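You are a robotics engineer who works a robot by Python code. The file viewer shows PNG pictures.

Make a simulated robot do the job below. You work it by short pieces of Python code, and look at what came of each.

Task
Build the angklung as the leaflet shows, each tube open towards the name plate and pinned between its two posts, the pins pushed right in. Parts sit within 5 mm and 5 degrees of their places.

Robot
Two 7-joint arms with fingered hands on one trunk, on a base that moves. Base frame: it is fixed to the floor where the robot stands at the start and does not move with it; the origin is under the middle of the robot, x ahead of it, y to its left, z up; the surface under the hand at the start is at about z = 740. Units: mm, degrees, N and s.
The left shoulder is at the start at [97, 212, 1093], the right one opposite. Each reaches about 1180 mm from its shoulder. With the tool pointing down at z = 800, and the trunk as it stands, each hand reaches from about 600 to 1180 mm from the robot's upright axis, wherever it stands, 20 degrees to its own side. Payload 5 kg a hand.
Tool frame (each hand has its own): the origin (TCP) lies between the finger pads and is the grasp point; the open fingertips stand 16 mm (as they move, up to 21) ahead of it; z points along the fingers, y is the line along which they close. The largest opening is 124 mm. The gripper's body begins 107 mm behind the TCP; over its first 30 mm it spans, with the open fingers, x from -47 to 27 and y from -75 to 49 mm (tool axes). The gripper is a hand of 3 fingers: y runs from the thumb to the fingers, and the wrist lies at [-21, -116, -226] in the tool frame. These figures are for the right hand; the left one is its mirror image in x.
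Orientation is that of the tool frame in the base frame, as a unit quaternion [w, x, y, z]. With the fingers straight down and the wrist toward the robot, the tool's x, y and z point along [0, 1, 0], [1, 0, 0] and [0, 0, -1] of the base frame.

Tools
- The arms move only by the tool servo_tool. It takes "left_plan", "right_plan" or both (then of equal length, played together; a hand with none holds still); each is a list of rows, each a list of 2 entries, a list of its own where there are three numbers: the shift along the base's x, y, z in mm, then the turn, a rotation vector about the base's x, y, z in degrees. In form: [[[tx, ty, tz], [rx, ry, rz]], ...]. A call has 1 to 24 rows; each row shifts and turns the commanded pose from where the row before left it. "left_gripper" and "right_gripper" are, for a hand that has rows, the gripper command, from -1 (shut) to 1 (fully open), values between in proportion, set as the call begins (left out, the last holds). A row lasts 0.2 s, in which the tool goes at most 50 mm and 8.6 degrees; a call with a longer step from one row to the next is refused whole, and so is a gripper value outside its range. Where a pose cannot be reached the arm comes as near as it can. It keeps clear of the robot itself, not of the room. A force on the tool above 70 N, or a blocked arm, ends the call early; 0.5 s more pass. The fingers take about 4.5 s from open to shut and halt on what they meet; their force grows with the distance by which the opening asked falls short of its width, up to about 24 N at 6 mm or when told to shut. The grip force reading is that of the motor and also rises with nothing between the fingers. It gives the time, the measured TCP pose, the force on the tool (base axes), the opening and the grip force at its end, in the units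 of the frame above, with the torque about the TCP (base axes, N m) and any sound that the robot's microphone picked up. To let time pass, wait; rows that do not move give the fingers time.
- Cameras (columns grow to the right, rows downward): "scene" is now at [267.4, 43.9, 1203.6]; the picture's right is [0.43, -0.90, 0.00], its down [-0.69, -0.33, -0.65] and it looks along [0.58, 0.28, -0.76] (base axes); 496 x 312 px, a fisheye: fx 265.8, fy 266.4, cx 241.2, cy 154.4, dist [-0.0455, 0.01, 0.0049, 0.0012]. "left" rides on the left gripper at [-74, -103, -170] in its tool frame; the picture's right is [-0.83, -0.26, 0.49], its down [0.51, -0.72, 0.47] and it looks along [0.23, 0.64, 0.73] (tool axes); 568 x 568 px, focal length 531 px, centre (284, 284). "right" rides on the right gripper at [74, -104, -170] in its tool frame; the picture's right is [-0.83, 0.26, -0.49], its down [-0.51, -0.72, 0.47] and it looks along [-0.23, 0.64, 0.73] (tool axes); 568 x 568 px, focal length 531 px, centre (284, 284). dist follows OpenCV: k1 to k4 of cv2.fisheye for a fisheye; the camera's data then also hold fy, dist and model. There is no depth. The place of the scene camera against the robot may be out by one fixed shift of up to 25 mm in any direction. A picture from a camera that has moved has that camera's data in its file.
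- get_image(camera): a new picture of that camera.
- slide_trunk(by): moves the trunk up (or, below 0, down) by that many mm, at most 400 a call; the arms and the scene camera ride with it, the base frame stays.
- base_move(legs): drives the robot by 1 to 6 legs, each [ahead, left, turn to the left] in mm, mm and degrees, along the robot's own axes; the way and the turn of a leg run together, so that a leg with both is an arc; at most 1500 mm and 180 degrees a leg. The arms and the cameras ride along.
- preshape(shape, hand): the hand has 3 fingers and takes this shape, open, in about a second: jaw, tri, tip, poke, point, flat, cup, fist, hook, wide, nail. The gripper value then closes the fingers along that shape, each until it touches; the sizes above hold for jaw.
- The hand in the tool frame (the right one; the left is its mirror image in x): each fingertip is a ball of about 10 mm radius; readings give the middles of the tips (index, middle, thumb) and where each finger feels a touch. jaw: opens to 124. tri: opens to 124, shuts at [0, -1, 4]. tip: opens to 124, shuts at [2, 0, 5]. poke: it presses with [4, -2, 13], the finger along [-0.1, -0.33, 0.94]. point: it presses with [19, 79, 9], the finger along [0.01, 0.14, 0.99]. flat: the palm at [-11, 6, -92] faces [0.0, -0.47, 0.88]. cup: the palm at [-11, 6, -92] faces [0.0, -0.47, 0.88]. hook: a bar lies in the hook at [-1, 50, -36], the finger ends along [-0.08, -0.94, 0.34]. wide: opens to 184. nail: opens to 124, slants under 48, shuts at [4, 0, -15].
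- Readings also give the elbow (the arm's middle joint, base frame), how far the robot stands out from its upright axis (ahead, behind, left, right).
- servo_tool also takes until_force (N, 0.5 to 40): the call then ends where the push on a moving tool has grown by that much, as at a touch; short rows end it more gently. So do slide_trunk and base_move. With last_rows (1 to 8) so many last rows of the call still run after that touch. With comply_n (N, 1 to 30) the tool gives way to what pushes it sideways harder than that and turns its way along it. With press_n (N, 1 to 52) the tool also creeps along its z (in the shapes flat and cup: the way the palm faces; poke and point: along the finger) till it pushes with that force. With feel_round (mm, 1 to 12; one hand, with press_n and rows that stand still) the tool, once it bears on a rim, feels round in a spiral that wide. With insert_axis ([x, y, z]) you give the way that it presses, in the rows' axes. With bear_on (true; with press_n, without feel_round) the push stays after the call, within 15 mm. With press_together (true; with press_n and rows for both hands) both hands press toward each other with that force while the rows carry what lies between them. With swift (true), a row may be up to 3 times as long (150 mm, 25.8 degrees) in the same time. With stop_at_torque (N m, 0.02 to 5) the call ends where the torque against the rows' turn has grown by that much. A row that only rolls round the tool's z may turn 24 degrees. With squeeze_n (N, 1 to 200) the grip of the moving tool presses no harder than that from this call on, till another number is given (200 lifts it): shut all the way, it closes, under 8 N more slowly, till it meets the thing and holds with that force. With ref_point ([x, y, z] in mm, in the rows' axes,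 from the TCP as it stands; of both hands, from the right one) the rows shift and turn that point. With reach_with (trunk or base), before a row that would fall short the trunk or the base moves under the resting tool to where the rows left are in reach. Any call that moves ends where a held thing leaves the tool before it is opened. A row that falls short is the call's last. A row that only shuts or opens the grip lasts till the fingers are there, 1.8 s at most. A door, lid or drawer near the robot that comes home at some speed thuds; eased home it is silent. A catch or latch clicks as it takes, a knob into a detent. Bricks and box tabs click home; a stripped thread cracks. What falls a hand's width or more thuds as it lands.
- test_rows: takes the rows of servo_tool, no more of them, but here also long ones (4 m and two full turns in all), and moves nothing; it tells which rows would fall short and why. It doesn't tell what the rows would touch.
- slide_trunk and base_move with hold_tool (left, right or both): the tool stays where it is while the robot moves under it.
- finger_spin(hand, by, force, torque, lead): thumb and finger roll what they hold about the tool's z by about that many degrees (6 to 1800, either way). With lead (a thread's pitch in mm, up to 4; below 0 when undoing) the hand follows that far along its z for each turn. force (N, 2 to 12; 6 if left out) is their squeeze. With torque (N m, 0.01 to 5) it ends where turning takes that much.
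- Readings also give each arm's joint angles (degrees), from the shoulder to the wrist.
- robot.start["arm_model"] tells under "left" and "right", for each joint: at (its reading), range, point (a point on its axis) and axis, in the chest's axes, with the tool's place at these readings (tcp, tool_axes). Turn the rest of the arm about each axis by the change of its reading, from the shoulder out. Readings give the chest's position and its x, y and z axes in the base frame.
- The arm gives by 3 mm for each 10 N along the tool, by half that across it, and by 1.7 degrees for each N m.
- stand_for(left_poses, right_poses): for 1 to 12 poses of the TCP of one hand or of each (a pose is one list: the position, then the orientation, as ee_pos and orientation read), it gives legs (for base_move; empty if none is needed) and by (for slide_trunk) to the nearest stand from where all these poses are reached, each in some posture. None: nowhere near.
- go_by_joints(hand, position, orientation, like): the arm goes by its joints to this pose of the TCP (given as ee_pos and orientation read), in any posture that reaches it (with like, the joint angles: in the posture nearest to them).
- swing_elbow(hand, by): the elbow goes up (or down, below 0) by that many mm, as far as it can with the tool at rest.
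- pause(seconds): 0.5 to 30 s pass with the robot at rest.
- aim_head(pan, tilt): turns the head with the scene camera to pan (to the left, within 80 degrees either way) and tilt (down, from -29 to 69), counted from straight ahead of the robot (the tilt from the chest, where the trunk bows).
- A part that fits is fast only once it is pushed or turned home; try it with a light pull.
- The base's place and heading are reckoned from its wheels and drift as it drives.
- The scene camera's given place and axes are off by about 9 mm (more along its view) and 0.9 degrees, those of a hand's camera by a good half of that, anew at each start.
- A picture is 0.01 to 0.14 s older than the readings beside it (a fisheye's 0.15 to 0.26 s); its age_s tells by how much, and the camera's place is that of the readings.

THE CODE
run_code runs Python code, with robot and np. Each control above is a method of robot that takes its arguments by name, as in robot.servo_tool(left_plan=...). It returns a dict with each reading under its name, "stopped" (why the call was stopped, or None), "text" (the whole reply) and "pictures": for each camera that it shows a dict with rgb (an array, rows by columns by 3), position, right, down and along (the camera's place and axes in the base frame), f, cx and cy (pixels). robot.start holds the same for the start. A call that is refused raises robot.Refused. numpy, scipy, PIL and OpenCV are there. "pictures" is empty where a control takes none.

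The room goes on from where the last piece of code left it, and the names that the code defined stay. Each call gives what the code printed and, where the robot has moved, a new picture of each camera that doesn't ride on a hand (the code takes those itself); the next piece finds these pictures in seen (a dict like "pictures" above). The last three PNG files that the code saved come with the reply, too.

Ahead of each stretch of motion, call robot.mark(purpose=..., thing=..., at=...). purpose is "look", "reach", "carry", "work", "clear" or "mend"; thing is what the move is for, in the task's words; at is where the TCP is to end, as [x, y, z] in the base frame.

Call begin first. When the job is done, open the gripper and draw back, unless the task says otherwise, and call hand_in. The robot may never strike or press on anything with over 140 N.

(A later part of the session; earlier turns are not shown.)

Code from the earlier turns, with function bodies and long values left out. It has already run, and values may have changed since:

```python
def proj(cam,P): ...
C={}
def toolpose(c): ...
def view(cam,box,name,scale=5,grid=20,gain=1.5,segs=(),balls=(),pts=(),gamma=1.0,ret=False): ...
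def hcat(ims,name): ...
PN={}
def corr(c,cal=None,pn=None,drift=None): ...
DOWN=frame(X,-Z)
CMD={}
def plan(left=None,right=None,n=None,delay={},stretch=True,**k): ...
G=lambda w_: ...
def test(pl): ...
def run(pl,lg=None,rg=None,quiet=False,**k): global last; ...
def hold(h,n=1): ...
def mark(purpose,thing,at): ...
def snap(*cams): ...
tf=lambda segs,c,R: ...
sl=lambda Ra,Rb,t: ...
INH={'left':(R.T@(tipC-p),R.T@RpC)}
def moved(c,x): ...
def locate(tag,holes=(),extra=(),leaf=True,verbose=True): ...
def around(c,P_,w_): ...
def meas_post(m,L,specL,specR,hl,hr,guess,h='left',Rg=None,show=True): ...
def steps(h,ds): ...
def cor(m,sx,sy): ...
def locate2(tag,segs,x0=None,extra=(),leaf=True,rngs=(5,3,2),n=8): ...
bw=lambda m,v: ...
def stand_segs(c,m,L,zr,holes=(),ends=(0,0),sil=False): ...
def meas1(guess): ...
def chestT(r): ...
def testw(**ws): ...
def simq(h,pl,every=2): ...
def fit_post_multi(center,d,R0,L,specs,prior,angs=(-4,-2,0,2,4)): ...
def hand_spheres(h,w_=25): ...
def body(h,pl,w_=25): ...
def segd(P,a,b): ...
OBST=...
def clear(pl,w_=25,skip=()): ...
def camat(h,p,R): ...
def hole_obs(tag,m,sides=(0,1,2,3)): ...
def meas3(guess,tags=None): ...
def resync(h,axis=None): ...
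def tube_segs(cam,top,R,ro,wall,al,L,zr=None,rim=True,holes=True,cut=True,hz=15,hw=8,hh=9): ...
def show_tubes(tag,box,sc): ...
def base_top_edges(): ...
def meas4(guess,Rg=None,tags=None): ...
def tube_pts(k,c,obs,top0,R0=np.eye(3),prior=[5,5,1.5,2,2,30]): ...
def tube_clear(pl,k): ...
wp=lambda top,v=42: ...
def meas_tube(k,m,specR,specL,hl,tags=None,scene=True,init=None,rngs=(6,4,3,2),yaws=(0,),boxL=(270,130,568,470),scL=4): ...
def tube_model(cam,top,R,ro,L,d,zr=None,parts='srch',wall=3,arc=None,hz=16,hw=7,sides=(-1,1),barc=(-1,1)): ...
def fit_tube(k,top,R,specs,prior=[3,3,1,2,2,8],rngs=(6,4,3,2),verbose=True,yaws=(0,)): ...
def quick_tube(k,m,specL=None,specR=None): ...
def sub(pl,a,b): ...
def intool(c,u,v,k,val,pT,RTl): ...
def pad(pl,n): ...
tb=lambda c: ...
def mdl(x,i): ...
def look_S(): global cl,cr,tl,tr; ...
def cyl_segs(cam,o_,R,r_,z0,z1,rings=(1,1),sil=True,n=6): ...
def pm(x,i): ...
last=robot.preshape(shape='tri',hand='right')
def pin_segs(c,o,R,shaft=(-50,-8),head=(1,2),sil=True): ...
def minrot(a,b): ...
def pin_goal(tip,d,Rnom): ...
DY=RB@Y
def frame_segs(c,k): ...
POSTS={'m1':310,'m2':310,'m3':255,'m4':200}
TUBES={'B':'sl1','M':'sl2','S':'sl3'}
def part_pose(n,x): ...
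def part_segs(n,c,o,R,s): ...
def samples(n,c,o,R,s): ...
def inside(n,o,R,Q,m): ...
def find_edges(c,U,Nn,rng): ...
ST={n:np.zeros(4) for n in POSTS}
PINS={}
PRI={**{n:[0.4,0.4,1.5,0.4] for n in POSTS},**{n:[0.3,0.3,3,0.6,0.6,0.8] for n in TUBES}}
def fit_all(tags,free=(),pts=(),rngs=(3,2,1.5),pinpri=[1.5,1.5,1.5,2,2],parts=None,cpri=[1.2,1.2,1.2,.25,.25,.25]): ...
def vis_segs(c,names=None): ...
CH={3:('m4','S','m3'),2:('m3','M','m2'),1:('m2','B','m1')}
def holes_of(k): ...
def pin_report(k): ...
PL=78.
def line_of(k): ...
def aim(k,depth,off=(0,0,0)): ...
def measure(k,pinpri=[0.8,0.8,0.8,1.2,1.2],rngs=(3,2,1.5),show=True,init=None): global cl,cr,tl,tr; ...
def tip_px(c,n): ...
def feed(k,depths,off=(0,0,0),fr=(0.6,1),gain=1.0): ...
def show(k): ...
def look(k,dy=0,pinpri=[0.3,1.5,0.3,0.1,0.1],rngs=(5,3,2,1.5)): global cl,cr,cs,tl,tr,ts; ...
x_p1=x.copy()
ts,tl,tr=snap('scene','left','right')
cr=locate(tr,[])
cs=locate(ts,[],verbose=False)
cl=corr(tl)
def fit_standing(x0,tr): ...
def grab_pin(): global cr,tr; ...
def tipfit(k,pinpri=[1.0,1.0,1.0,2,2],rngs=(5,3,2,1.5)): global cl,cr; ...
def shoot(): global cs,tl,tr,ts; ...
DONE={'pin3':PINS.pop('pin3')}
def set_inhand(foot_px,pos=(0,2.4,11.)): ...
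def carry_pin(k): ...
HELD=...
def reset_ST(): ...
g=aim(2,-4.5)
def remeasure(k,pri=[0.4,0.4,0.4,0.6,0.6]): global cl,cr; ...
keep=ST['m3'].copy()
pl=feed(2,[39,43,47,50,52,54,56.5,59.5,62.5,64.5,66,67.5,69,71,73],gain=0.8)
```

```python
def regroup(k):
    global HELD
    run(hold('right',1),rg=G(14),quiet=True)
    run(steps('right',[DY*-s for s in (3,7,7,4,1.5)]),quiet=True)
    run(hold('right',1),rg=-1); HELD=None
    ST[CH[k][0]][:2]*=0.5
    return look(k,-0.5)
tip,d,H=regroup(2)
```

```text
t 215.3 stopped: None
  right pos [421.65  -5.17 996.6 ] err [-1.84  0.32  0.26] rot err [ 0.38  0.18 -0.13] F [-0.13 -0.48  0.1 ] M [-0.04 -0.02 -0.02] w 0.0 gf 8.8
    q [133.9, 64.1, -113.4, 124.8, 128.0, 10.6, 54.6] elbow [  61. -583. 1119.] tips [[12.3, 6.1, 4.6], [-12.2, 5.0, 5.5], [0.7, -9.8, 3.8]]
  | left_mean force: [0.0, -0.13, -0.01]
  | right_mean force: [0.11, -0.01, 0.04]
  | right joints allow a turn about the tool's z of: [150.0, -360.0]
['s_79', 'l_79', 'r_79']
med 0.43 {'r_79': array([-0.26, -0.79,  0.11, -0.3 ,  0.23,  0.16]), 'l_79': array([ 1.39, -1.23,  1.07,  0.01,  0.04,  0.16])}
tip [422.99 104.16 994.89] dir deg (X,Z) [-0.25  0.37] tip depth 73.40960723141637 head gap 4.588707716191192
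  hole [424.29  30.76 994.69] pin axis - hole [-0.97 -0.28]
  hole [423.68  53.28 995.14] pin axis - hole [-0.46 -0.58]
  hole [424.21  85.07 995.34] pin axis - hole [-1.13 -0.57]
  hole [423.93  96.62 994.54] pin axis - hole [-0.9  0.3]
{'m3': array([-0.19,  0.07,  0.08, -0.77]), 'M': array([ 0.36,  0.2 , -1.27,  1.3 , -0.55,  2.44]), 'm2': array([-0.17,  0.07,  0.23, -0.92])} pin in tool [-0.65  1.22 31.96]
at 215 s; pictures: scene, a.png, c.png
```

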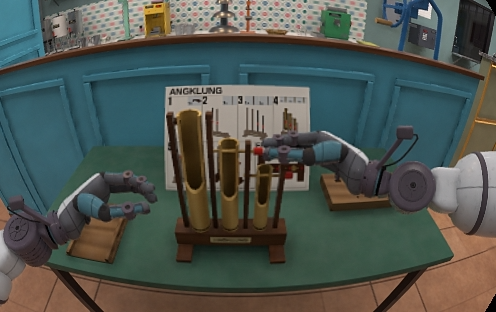

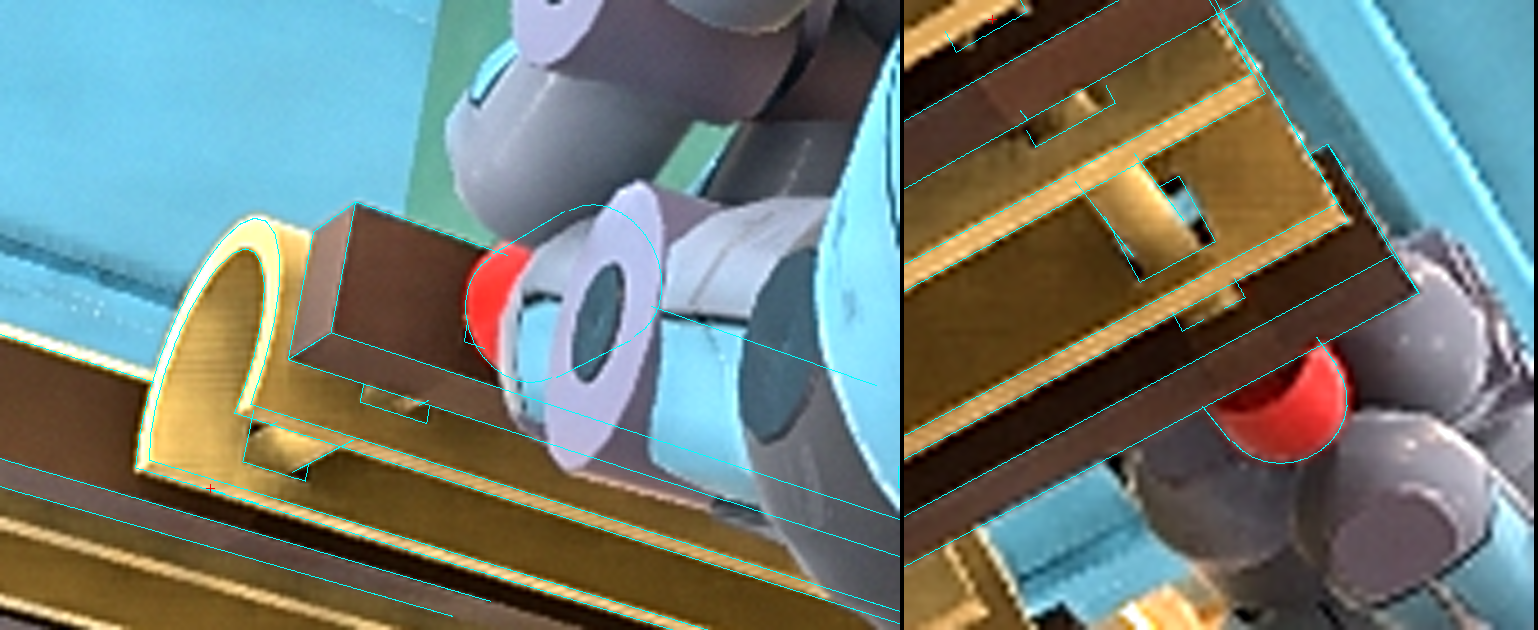

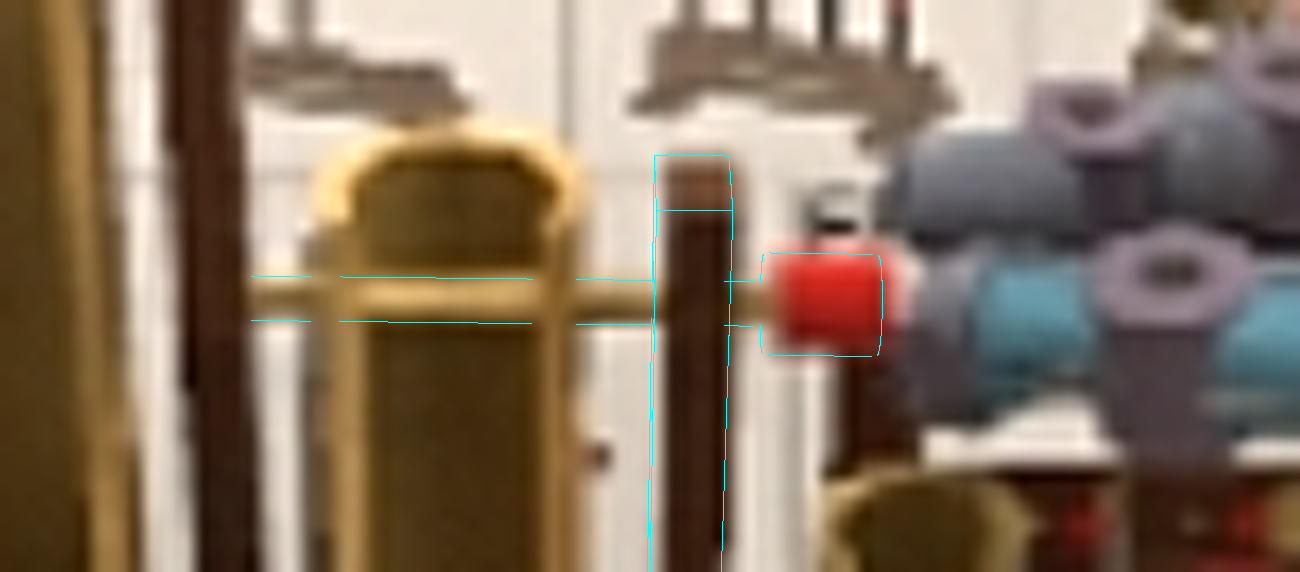

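```python
mark('work','pin',CMD['right'][0]+13*DY)
run(steps('right',[DY*2+[-0.9,0,-0.2]]+[DY*s for s in (2.4,2.4,2,1.5,1.1,0.8,0.6,0,0)]),until_force=2)
if last['stopped']: resync('right',DY)
ST['m3'][0]=-0.9
tip,d,H=look(2,8)
def flush(k):
    H=holes_of(k); Rq=PINS['pin%d'%k][1]; o=H[0]-[0,0,0.3]; ring=tf(np.array(cyl_segs(cr,o,Rq,6.7,0.2,16,rings=(1,2),n=12)),o,Rq); u=proj(cs,o)
    hcat([view(cr,around(cr,o,45),'',8,0,2.0,segs=ring,ret=True),view(cs,(u[0]-55,u[1]-25,u[0]+25,u[1]+45),'',10,0,1.5,ret=True)],'b.png')
flush(2)
```

```text
t 217.7 stopped: None
  right pos [422.88   7.88 996.2 ] err [0.36 0.56 0.06] rot err [ 0.38  0.18 -0.13] F [-0.74 -1.56 -0.3 ] M [0.01 0.05 0.02] w 0.0 gf 3.4
    q [135.8, 62.0, -115.8, 125.0, 130.6, 12.9, 52.8] elbow [  77. -576. 1128.] tips [[12.1, 4.0, 3.6], [-12.9, 4.5, 3.3], [-0.1, -8.6, 2.5]]
  | left_mean force: [-0.24, 0.11, 0.01]
  | right_mean force: [0.06, -1.42, 0.62]
  | right joints allow a turn about the tool's z of: [150.0, -360.0]
['s_80', 'l_80', 'r_80']
med 0.45 {'r_80': array([-0.88,  0.05,  0.05, -0.18,  0.08,  0.11]), 'l_80': array([ 0.93, -1.48,  0.55,  0.04, -0.05,  0.2 ])}
tip [423.81 116.18 995.04] dir deg (X,Z) [-0.25  0.31] tip depth 81.32685765153859 head gap -3.3280184845686565
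  hole [424.98  34.86 994.34] pin axis - hole [-0.8   0.27]
  hole [423.71  53.45 994.7 ] pin axis - hole [0.38 0.  ]
  hole [424.2   85.25 994.88] pin axis - hole [-0.25 -0.  ]
  hole [424.11  97.27 994.13] pin axis - hole [-0.21  0.81]
{'m3': array([-1.26,  0.25, -0.14, -1.16]), 'M': array([ 0.32,  0.22, -1.2 ,  0.85, -0.6 ,  2.45]), 'm2': array([-0.34,  0.11,  0.39, -1.34])} pin in tool [ 0.79  2.17 30.52]
at 218 s; pictures: scene, a.png, c.png, b.png
```

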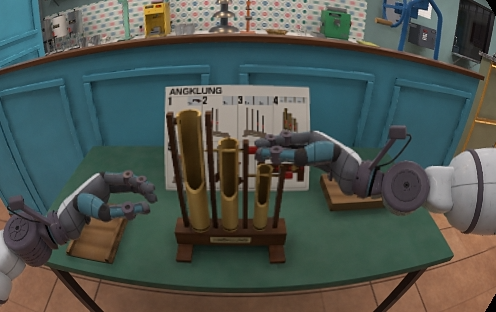

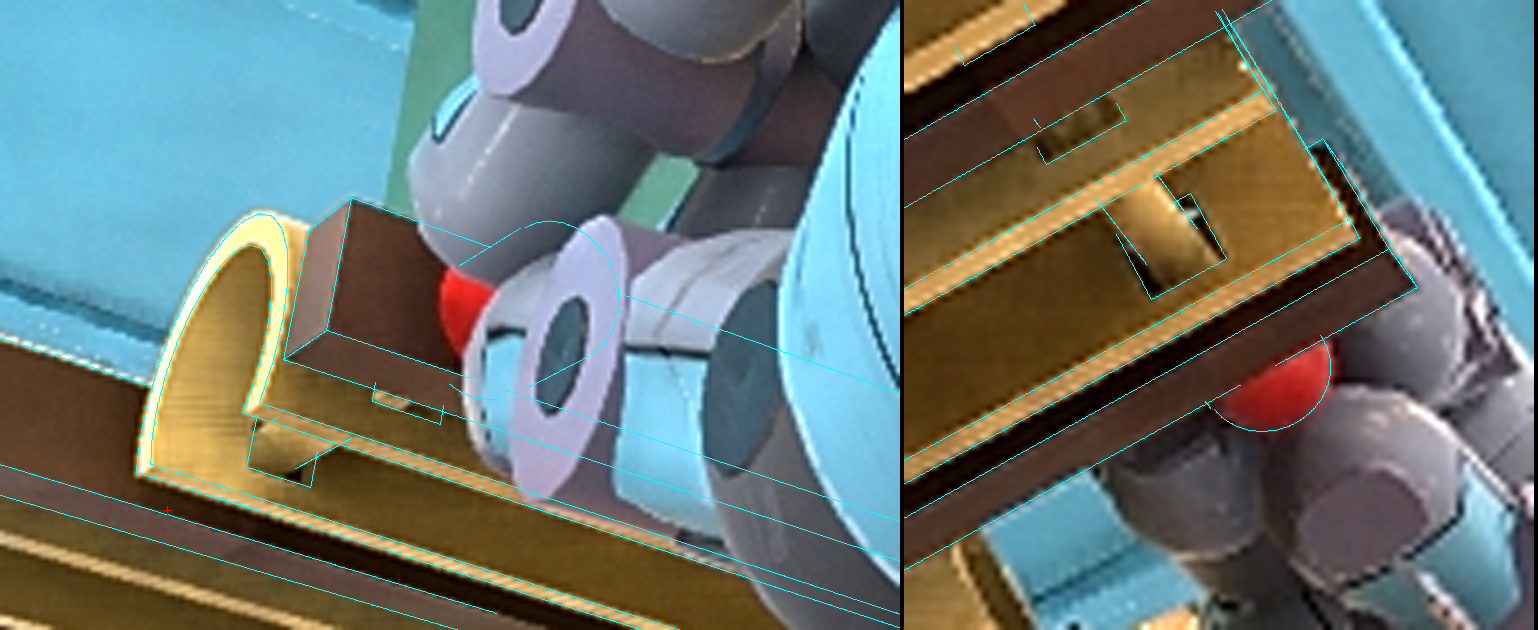

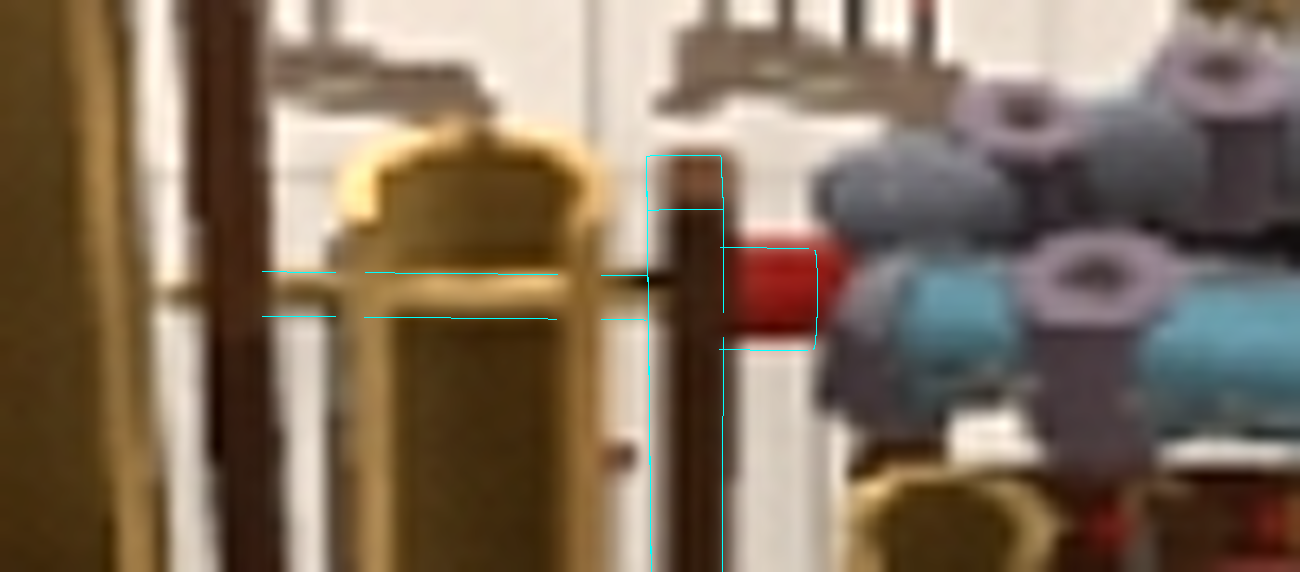

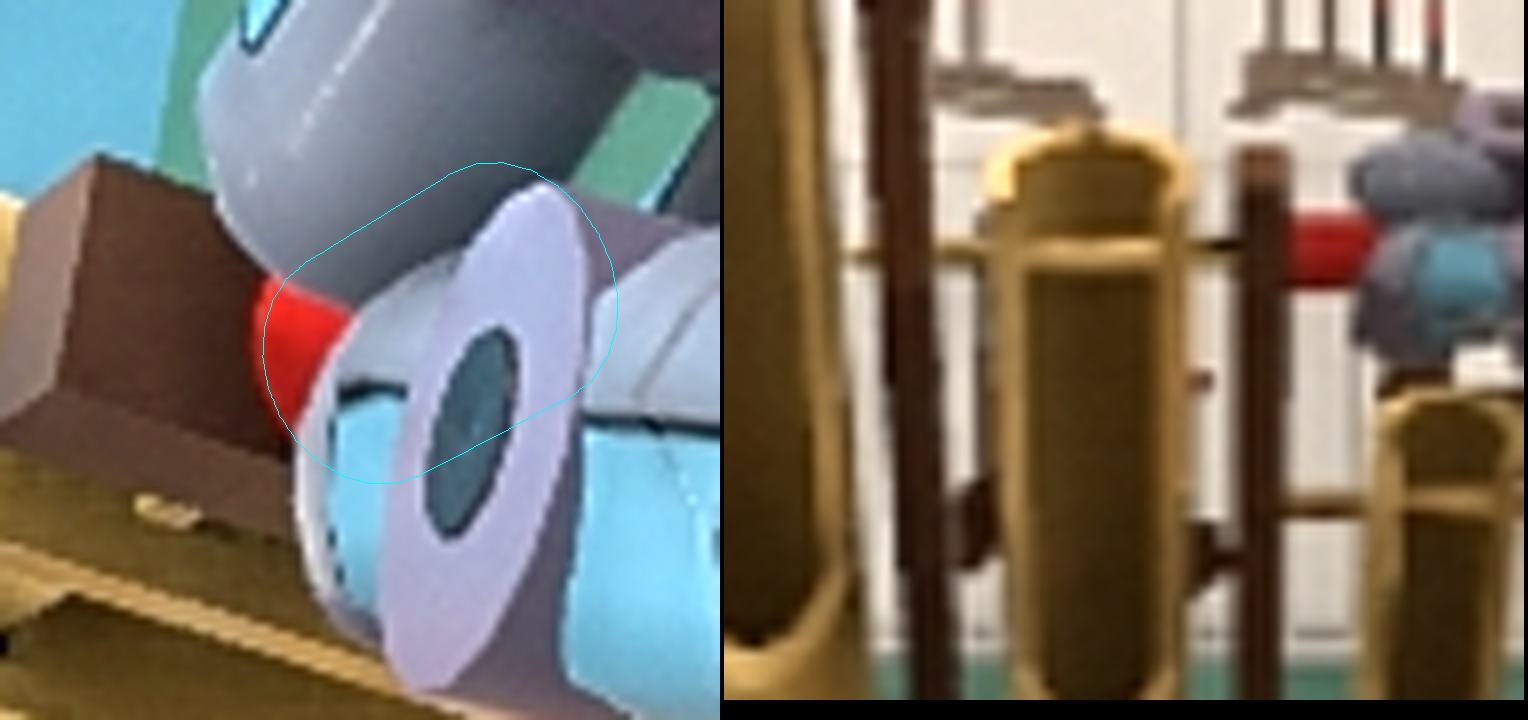

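```python
x_p2=x_p1.copy(); x_p2[:2]=[537.8,-456.6]; x_p2[3:5]=0
hc=x_p2[:3]+[0,0,7.8]; hov=hc+[-2.6,-0.8,33]
p,R=CMD['right']
pl=plan(right=[(p-22*DY+[0,0,1],R,12),(p+[8,-85,14],sl(R,DOWN,0.08),30),(hov+[-8,24,30],sl(R,DOWN,0.97),42),(hov,DOWN,14)])
test(pl); clear(pl,24,skip=('p3',))
```

```text
19 rows: every row is in reach
right fingertips at the last pose, as now bent (base frame): [[639.0, -285.0, 861.0], [645.0, -310.0, 861.0], [629.0, -300.0, 862.0]]
right [(13, 'TS', 2, 1), (16, 'pin2', 19, 0), (17, 'p4', 3, 1), (31, 'TM', 0, 1)]
arms 186.0 (np.int64(0), np.int64(0), np.int64(10))
at 218 s; pictures: scene
```

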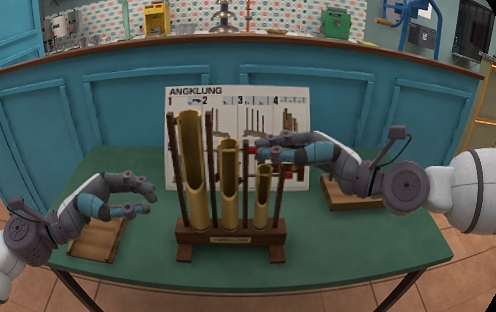

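```python
pl=plan(right=[(p-16*DY+[0,0,2],R,11),(p+[8,-80,26],sl(R,DOWN,0.1),28),(hov+[-8,24,30],sl(R,DOWN,0.97),42),(hov,DOWN,14)])
clear(pl,24,skip=('p3',))
mark('reach','pin',hc+[-2.6,0,4])
run(pl,rg=G(24))
pl_=PN[tl].copy(); ts,tl,tr=snap('scene','left','right'); cr=locate(tr,[]); cs=locate(ts,[],verbose=False); PN[tl]=pl_; cl=corr(tl)
o_,Rp=fit_standing(x_p2,tr); hc=o_+Rp@[0,0,7.8]
pT,RTl=toolpose(moved(C[tr],PN[tr])); print('head in tool',RTl.T@(hc-pT),'true-cmd',pT-CMD['right'][0])
view(cs,(165,95,315,245),'c.png',7,0,1.5)
```

```text
right [(13, 'TS', 1, 1), (16, 'pin2', 19, 0), (20, 'p4', 3, 1), (31, 'TM', 0, 1)]
arms 186.0 (np.int64(0), np.int64(0), np.int64(10))
t 222.0 stopped: None
  right pos [ 533.71 -458.4   864.6 ] err [-1.49 -1.   -0.8 ] rot err [ 0.14 -0.18 -0.39] F [ 0.11 -0.34 -0.5 ] M [0.02 0.   0.05] w 20.7 gf 0.0
    q [146.0, 71.8, -116.6, 96.2, 77.7, -48.6, 30.4] elbow [  -1. -614. 1146.] tips [[12.4, 22.5, 4.6], [-13.5, 20.4, 4.7], [0.3, -22.8, 3.8]]
  | right joints allow a turn about the tool's z of: [160.0, -170.0]
['s_81', 'l_81', 'r_81']
fit [ 537.86 -456.1    -0.92   -1.6 ] median px 0.029451264104451296
head in tool [ 0.52  3.26 32.16] true-cmd [-0.9   0.81 -0.85]
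at 222 s; pictures: scene, a.png, c.png
```

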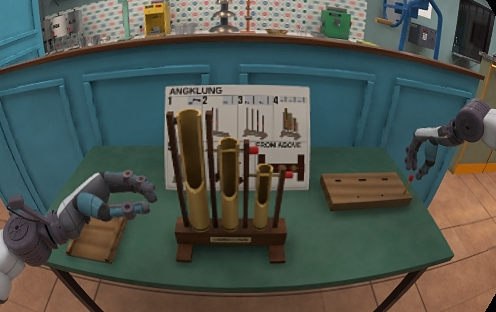

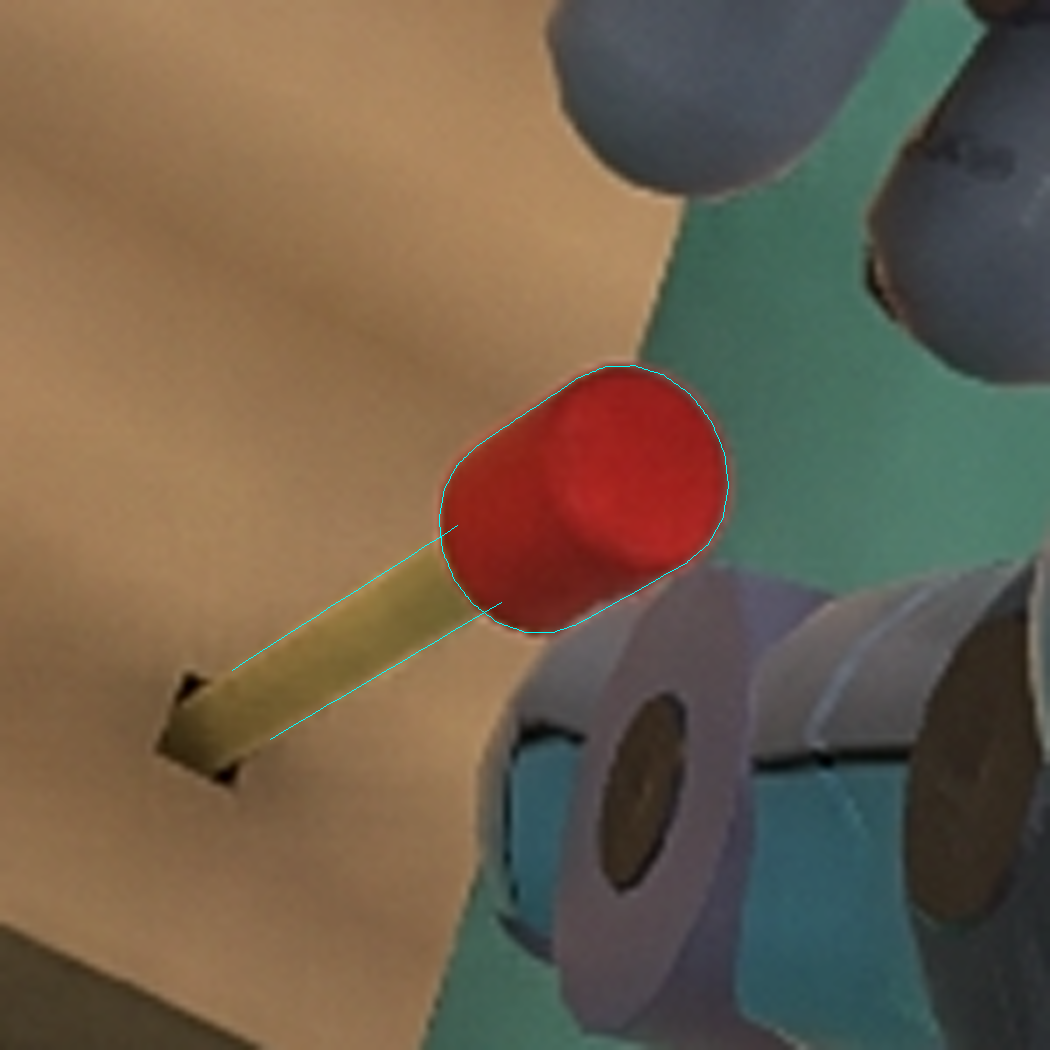

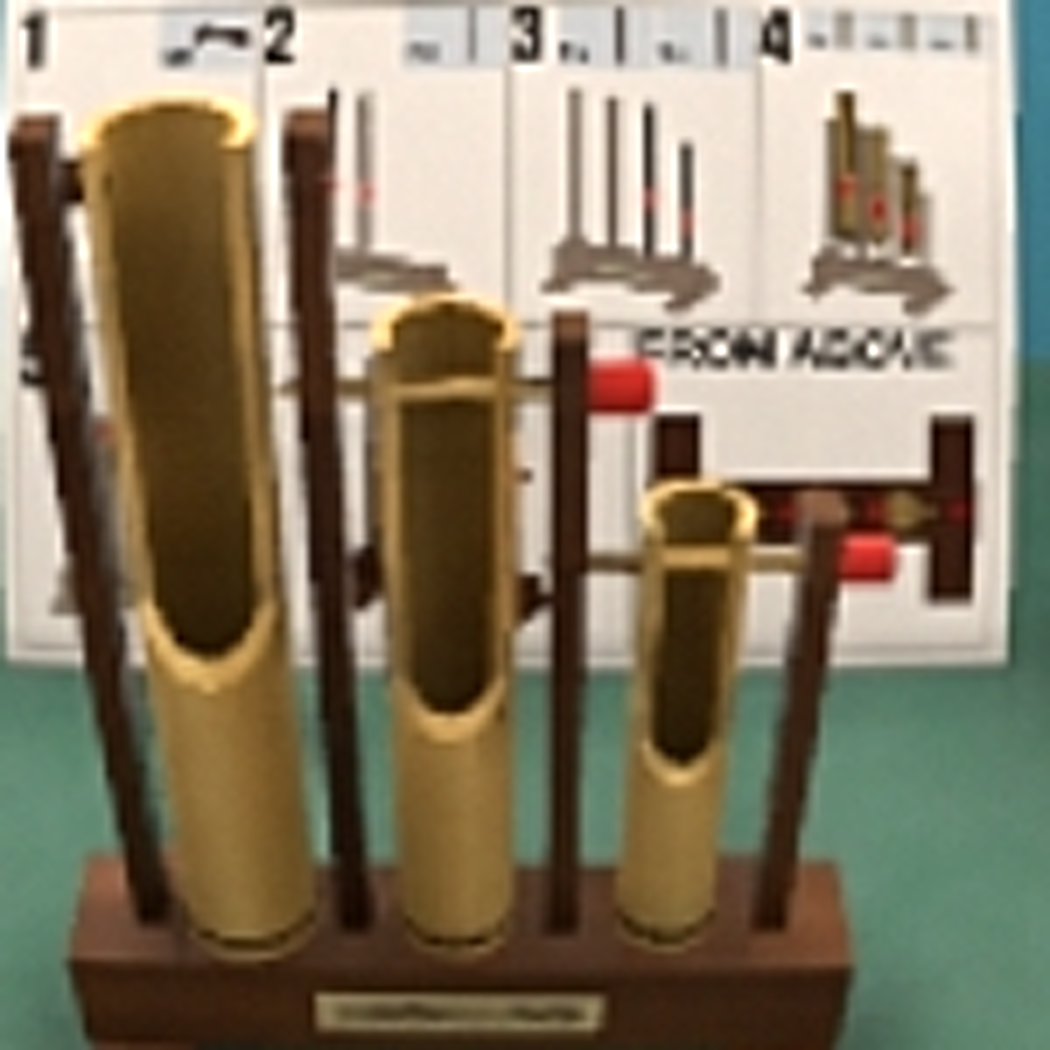

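```python
print(grab_pin())
```

```text
t 223.6 stopped: None
  right pos [ 534.68 -457.53  837.  ] err [-0.96 -0.53 -1.84] rot err [ 0.14 -0.18 -0.39] F [-0.19 -0.67  0.2 ] M [-0.   -0.04 -0.01] w 20.7 gf 0.1
    q [143.4, 71.6, -116.7, 96.0, 76.0, -46.3, 31.5] elbow [   2. -612. 1139.] tips [[12.4, 22.5, 4.6], [-13.5, 20.4, 4.7], [0.3, -22.8, 3.8]]
  | right joints allow a turn about the tool's z of: [160.0, -170.0]
['r_82']
head in tool [0.61 3.2  5.2 ]
t 225.3 stopped: None
  right pos [ 534.68 -457.53  837.7 ] err [-1.14 -0.78 -1.02] rot err [ 0.14 -0.18 -0.39] F [-0.25 -0.14  0.  ] M [ 0.02  0.   -0.01] w 2.8 gf 8.6
    q [144.5, 71.4, -118.0, 95.9, 76.4, -45.9, 31.6] elbow [   3. -613. 1141.] tips [[12.6, 12.0, 4.7], [-12.3, 10.8, 4.7], [-0.4, -11.1, 3.6]]
  | left_mean force: [-0.15, 0.08, 0.04]
  | right_mean force: [-0.18, 0.34, -0.08]
  | right_touch: [[5.5, 8.6, 5.6], [-6.1, 7.4, 5.4], [-1.0, -2.9, 3.6]]
  | right joints allow a turn about the tool's z of: [160.0, -170.0]
['r_83']
head in tool [0.72 2.48 6.42]
True
at 225 s; pictures: scene, a.png
```

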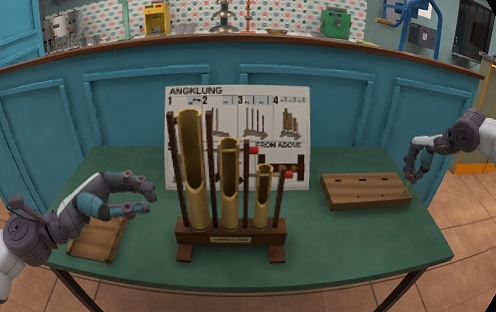

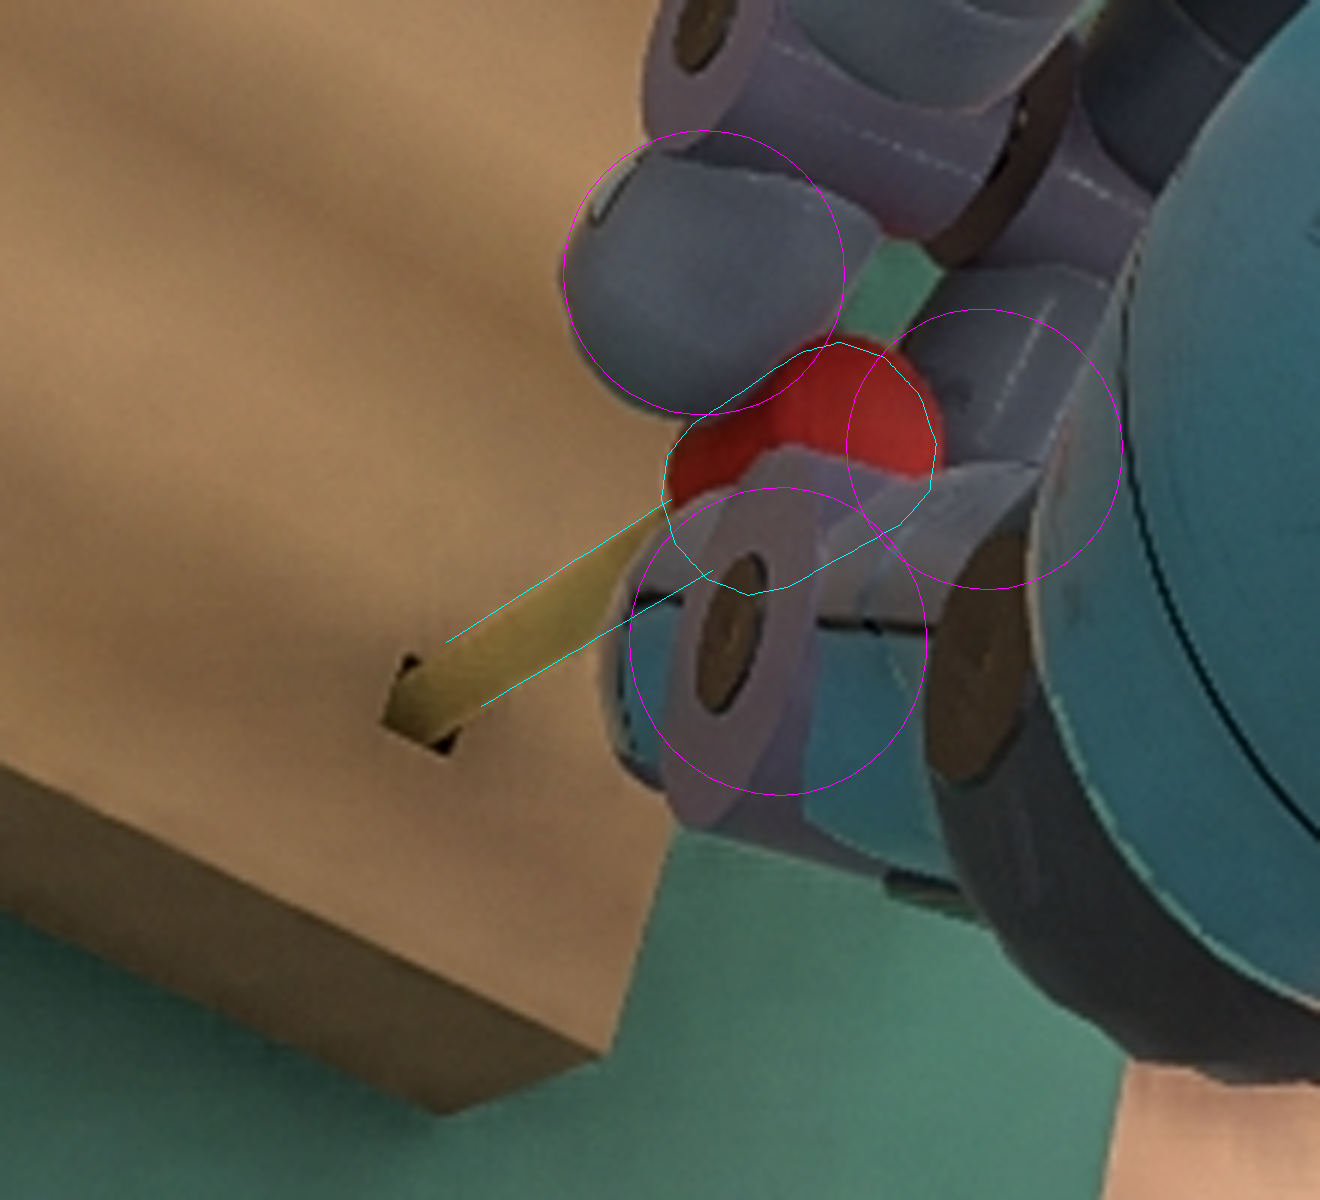

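```python
OBST.pop('pin2',None); DONE['pin2']=PINS.pop('pin2')
set_inhand((160+425/6-0.5,320+703/6-0.5),(0.7,2.6,13.2))
pl,pre,tc=carry_pin(1)
p_,R_=pl['right']; ext={'right':(np.vstack([p_,p_[-1]+np.outer([20,40,60,80,95],DY)]),np.concatenate([R_]+[R_[-1:]]*5))}
test(ext); clear(ext,4,skip=('p2',))
for p1,R1 in zip(*pl['right']): print(p1,p1+R1@(INH['right'][0]+INH['right'][1]@[0,0,-PL]))
```

```text
[ 0.7  2.6 13.2] [-0.37  1.26]
23 rows: every row is in reach
right fingertips at the last pose, as now bent (base frame): [[422.0, 107.0, 1061.0], [416.0, 105.0, 1036.0], [398.0, 99.0, 1052.0]]
right [(34, 'p3', 23, 1), (59, 'TM', 23, 1), (60, 'p4', 23, 3), (65, 'TS', 23, 3)]
arms 223.0 (np.int64(23), np.int64(0), np.int64(1))
tip clearance [(16, 'p2'), (30, 'p3'), (36, 'TB'), (36, 'TM')]
28 rows: every row is in reach
right fingertips at the last pose, as now bent (base frame): [[396.0, 198.0, 1061.0], [390.0, 197.0, 1036.0], [372.0, 190.0, 1052.0]]
right [(8, 'p3', 25, 1), (10, 'TM', 28, 3), (18, 'TB', 28, 1), (46, 'p4', 28, 14)]
arms 143.0 (np.int64(28), np.int64(0), np.int64(1))
[ 535.82 -456.75  838.72] [ 536.7  -455.55  747.54]
[ 535.87 -456.76  841.24] [ 536.76 -455.56  750.07]
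[ 536.04 -456.81  848.72] [ 536.92 -455.61  757.54]
[ 536.26 -456.88  858.72] [ 537.14 -455.68  767.54]
[ 536.48 -456.94  868.71] [ 537.36 -455.74  777.53]
[ 535.75 -455.91  881.41] [ 536.55 -453.6   790.25]
[ 532.05 -449.49  901.03] [ 532.49 -442.46  810.11]
[ 525.46 -428.96  919.85] [ 525.33 -413.42  829.99]
[ 517.97 -397.29  932.82] [ 517.27 -371.94  845.22]
[ 510.38 -364.3   945.06] [ 509.23 -329.29  860.86]
[ 502.78 -331.31  957.3 ] [ 501.33 -287.07  877.57]
[ 495.19 -298.32  969.55] [ 493.56 -245.42  895.28]
[ 487.74 -265.98  981.54] [ 486.1  -205.24  913.55]
[ 480.15 -232.99  993.79] [ 478.62 -164.99  933.04]
[ 472.55 -200.   1006.03] [ 471.28 -125.61  953.3 ]
[ 464.96 -167.01 1018.27] [464.08 -87.17 974.22]
[ 457.36 -134.02 1030.52] [457.02 -49.74 995.69]
[ 449.77 -101.03 1042.76] [ 450.08  -13.38 1017.59]
[ 442.65  -72.   1052.28] [ 443.63   17.69 1035.81]
[ 436.73  -52.84 1055.02] [ 438.18   37.69 1044.18]
[ 431.55  -39.84 1053.52] [ 433.33   51.05 1046.35]
[ 426.39  -26.93 1051.97] [ 428.5    64.17 1048.46]
[ 422.56  -17.35 1050.82] [ 424.92   73.81 1050.02]
[ 421.28  -14.17 1050.44] [ 423.74   76.99 1050.54]
at 225 s; pictures: scene
```

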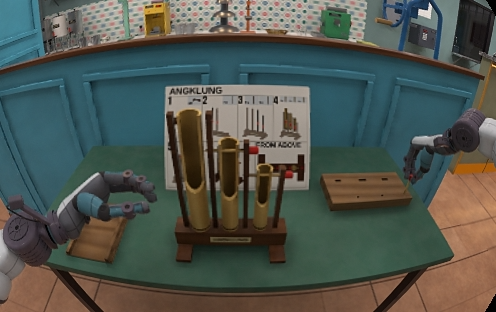

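```python
mark('carry','pin',pre); run(pl); HELD='pin1'
reset_ST(); ST['m3'][0]=-0.8; PRI['m3'][0]=0.5; ST['M'][5]=2; PRI['M'][5]=1.5
shoot(); tipfit(1,rngs=(4,3,2,1.5)); tip,d,H=show(1); print({m:ST[m] for m in ('m3','M','m4','S')})
view(cl,(340,150,568,440),'b.png',5,0,1.8,segs=vis_segs(cl))
```

```text
t 230.4 stopped: None
  right pos [ 422.14  -14.64 1049.8 ] err [ 0.86 -0.48 -0.64] rot err [0.39 0.2  0.03] F [ 0.02 -0.32 -1.6 ] M [0.01 0.02 0.  ] w 2.8 gf 8.7
    q [149.8, 63.4, -125.1, 126.2, 122.8, 12.3, 67.5] elbow [  56. -579. 1178.] tips [[12.6, 12.0, 4.7], [-12.3, 10.8, 4.7], [-0.4, -11.1, 3.6]]
  | right_touch: [[5.9, 7.6, 5.3], [-6.2, 7.9, 6.0], [0.2, -2.8, 4.4]]
  | right joints allow a turn about the tool's z of: [150.0, -340.0]
['s_84', 'l_84', 'r_84']
coarse (np.float64(0.0), np.float64(0.0))
med 0.37 {'r_84': array([-0.26, -0.07, -1.2 , -0.03,  0.09,  0.2 ]), 'l_84': array([ 0.29, -0.18,  0.6 , -0.05, -0.02,  0.15])}
med 0.38 {'r_84': array([-0.09,  0.36, -0.42, -0.16,  0.13,  0.2 ]), 'l_84': array([ 0.24, -0.14,  0.98,  0.01, -0.02,  0.13])}
in hand [ 0.73  2.67 14.12] [-1.12  2.81] was [ 0.7  2.6 13.2] [-0.37  1.26]
tip [ 421.65   77.68 1050.94] dir deg (X,Z) [-1.86  1.15] tip depth -18.127186365461732 head gap 96.08313471924475
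  hole [ 423.64   95.82 1049.68] pin axis - hole [-2.58  1.61]
  hole [ 423.75  115.36 1049.85] pin axis - hole [-3.32  1.84]
  hole [ 423.65  152.96 1049.87] pin axis - hole [-4.44  2.57]
  hole [ 423.45  161.3  1049.73] pin axis - hole [-4.51  2.88]
{'m2': array([ 0.04, -0.01,  0.15, -0.76]), 'B': array([ 0.04,  0.02, -0.15,  0.94,  0.15,  0.4 ]), 'm1': array([ 0.13, -0.  ,  1.8 , -0.7 ])} pin in tool [ 0.73  2.67 14.12]
{'m3': array([-0.68, -0.04, -0.41, -0.94]), 'M': array([-0.06,  0.02, -1.39,  1.32, -0.35,  0.53]), 'm4': array([ 0.06, -0.07, -0.21, -0.91]), 'S': array([ 0.03, -0.04, -2.05,  1.32, -0.27,  0.73])}
at 230 s; pictures: scene, a.png, c.png, b.png
```

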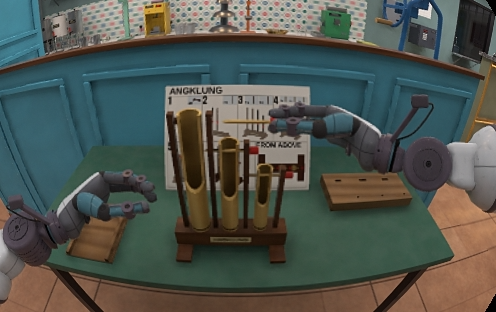

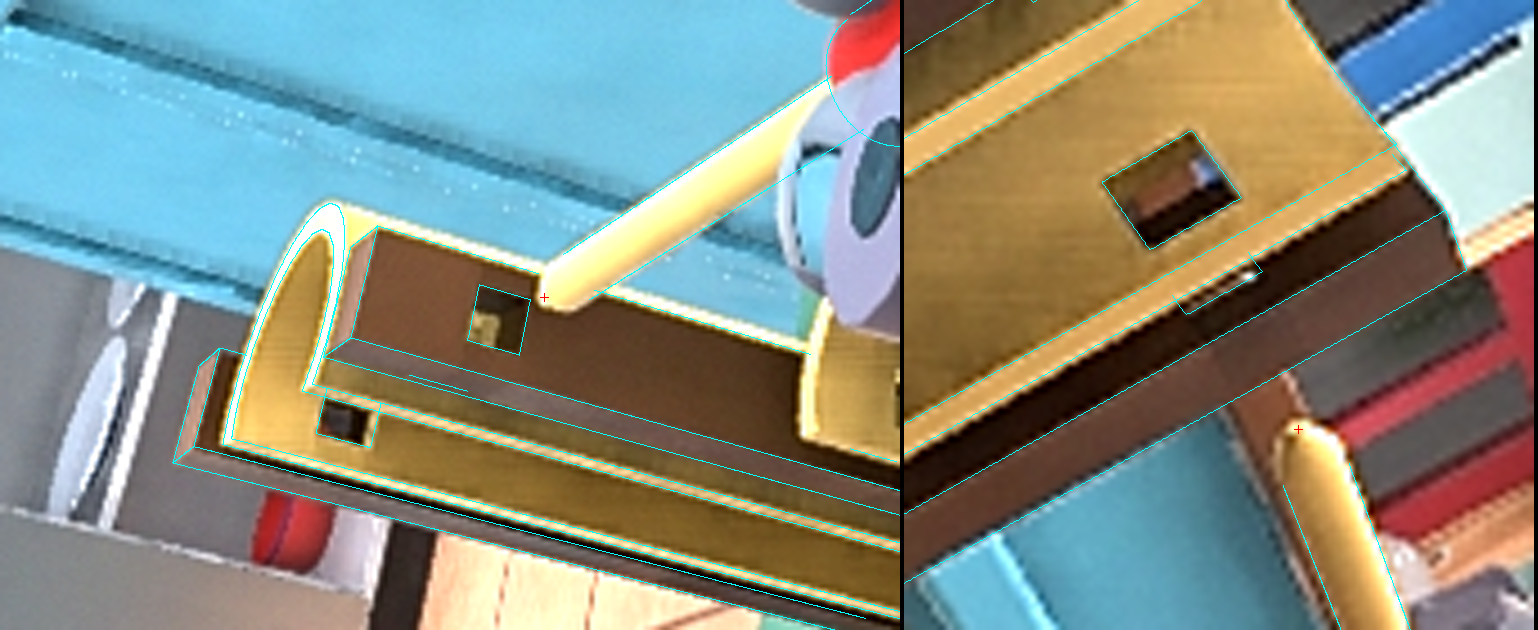

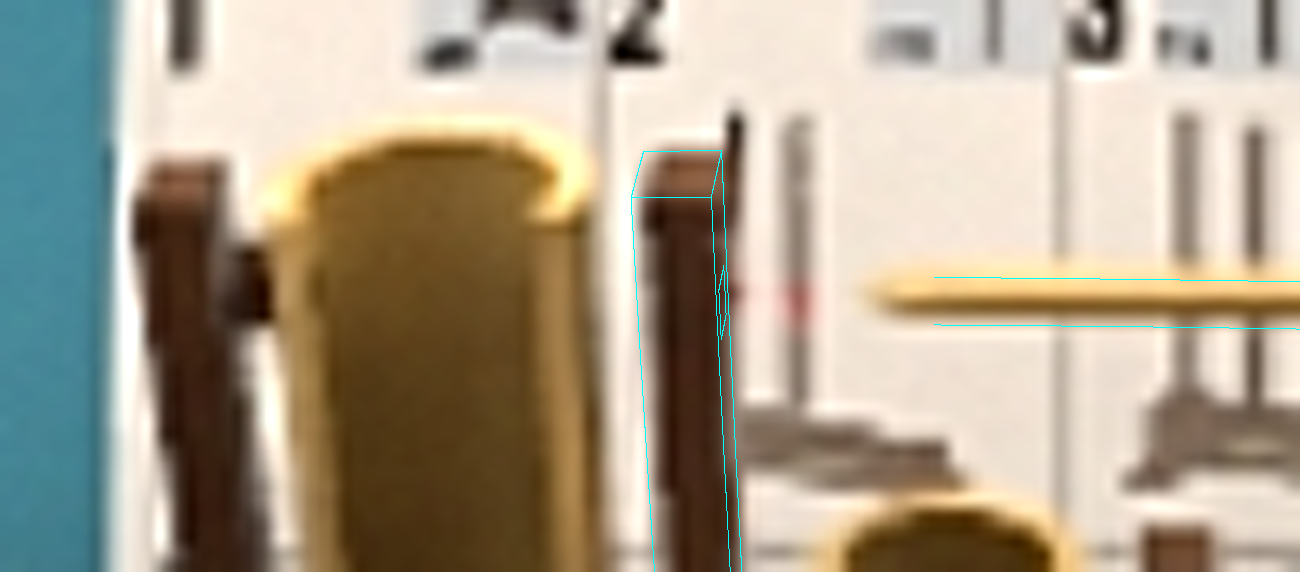

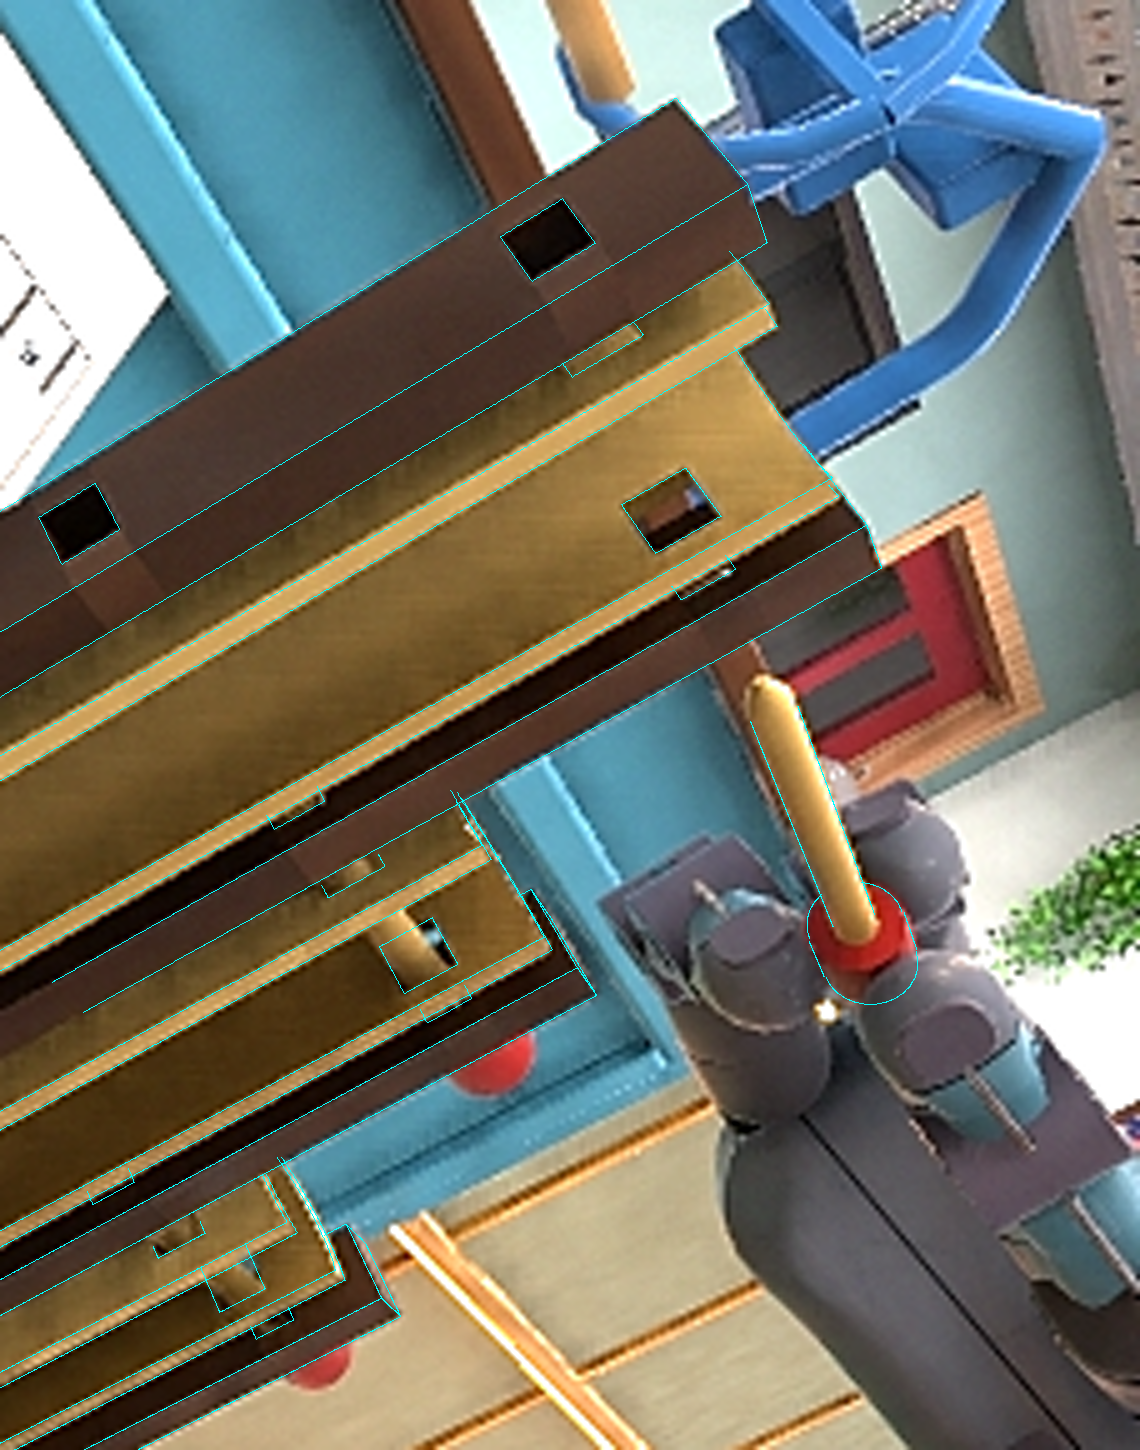

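```python
g=aim(1,-4.5,(0,0,0.3))
mark('work','pin',g[0]+80*DY)
run(pad(plan(right=[g+(7,)]),1))
shoot(); tipfit(1); tip,d,H=show(1); ST0={m:ST[m].copy() for m in list(POSTS)+list(TUBES)}
```

```text
t 231.5 stopped: None
  right pos [ 418.61   -0.07 1051.4 ] err [-2.01  0.4   0.14] rot err [ 0.44  0.32 -0.06] F [-0.07  0.12  0.5 ] M [-0.02  0.01 -0.01] w 2.8 gf 8.6
    q [152.2, 61.4, -127.5, 127.9, 137.0, 15.5, 54.6] elbow [  62. -574. 1193.] tips [[12.6, 12.0, 4.7], [-12.3, 10.8, 4.7], [-0.4, -11.1, 3.6]]
  | right_touch: [[6.5, 8.1, 4.8], [-6.2, 8.0, 4.8], [-0.6, -2.2, 3.9]]
  | right joints allow a turn about the tool's z of: [30.0, -330.0]
['s_85', 'l_85', 'r_85']
coarse (np.float64(0.5), np.float64(0.0))
med 0.44 {'r_85': array([-0.09, -0.24, -0.07, -0.19,  0.05,  0.02]), 'l_85': array([ 0.61, -0.45,  0.55, -0.01, -0.03,  0.14])}
med 0.43 {'r_85': array([-0.05, -0.17, -0.03, -0.18,  0.07,  0.01]), 'l_85': array([ 0.68, -0.49,  0.75, -0.02, -0.  ,  0.15])}
in hand [ 1.06  2.58 13.8 ] [-0.87  2.91] was [ 0.73  2.67 14.12] [-1.12  2.81]
tip [ 422.15   91.26 1050.47] dir deg (X,Z) [-0.2   0.03] tip depth -4.579598184902212 head gap 82.57941803529799
  hole [ 424.     95.85 1049.58] pin axis - hole [-1.87  0.89]
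  hole [ 424.08  115.27 1049.78] pin axis - hole [-2.02  0.71]
  hole [ 424.01  152.87 1049.8 ] pin axis - hole [-2.07  0.7 ]
  hole [ 423.53  161.37 1049.62] pin axis - hole [-1.62  0.89]
{'m2': array([ 0.03,  0.07,  0.08, -0.86]), 'B': array([ 0.04,  0.03, -0.21,  0.87,  0.46,  0.33]), 'm1': array([ 0.12,  0.03,  0.74, -0.81])} pin in tool [ 1.06  2.58 13.8 ]
at 232 s; pictures: scene, a.png, c.png
```

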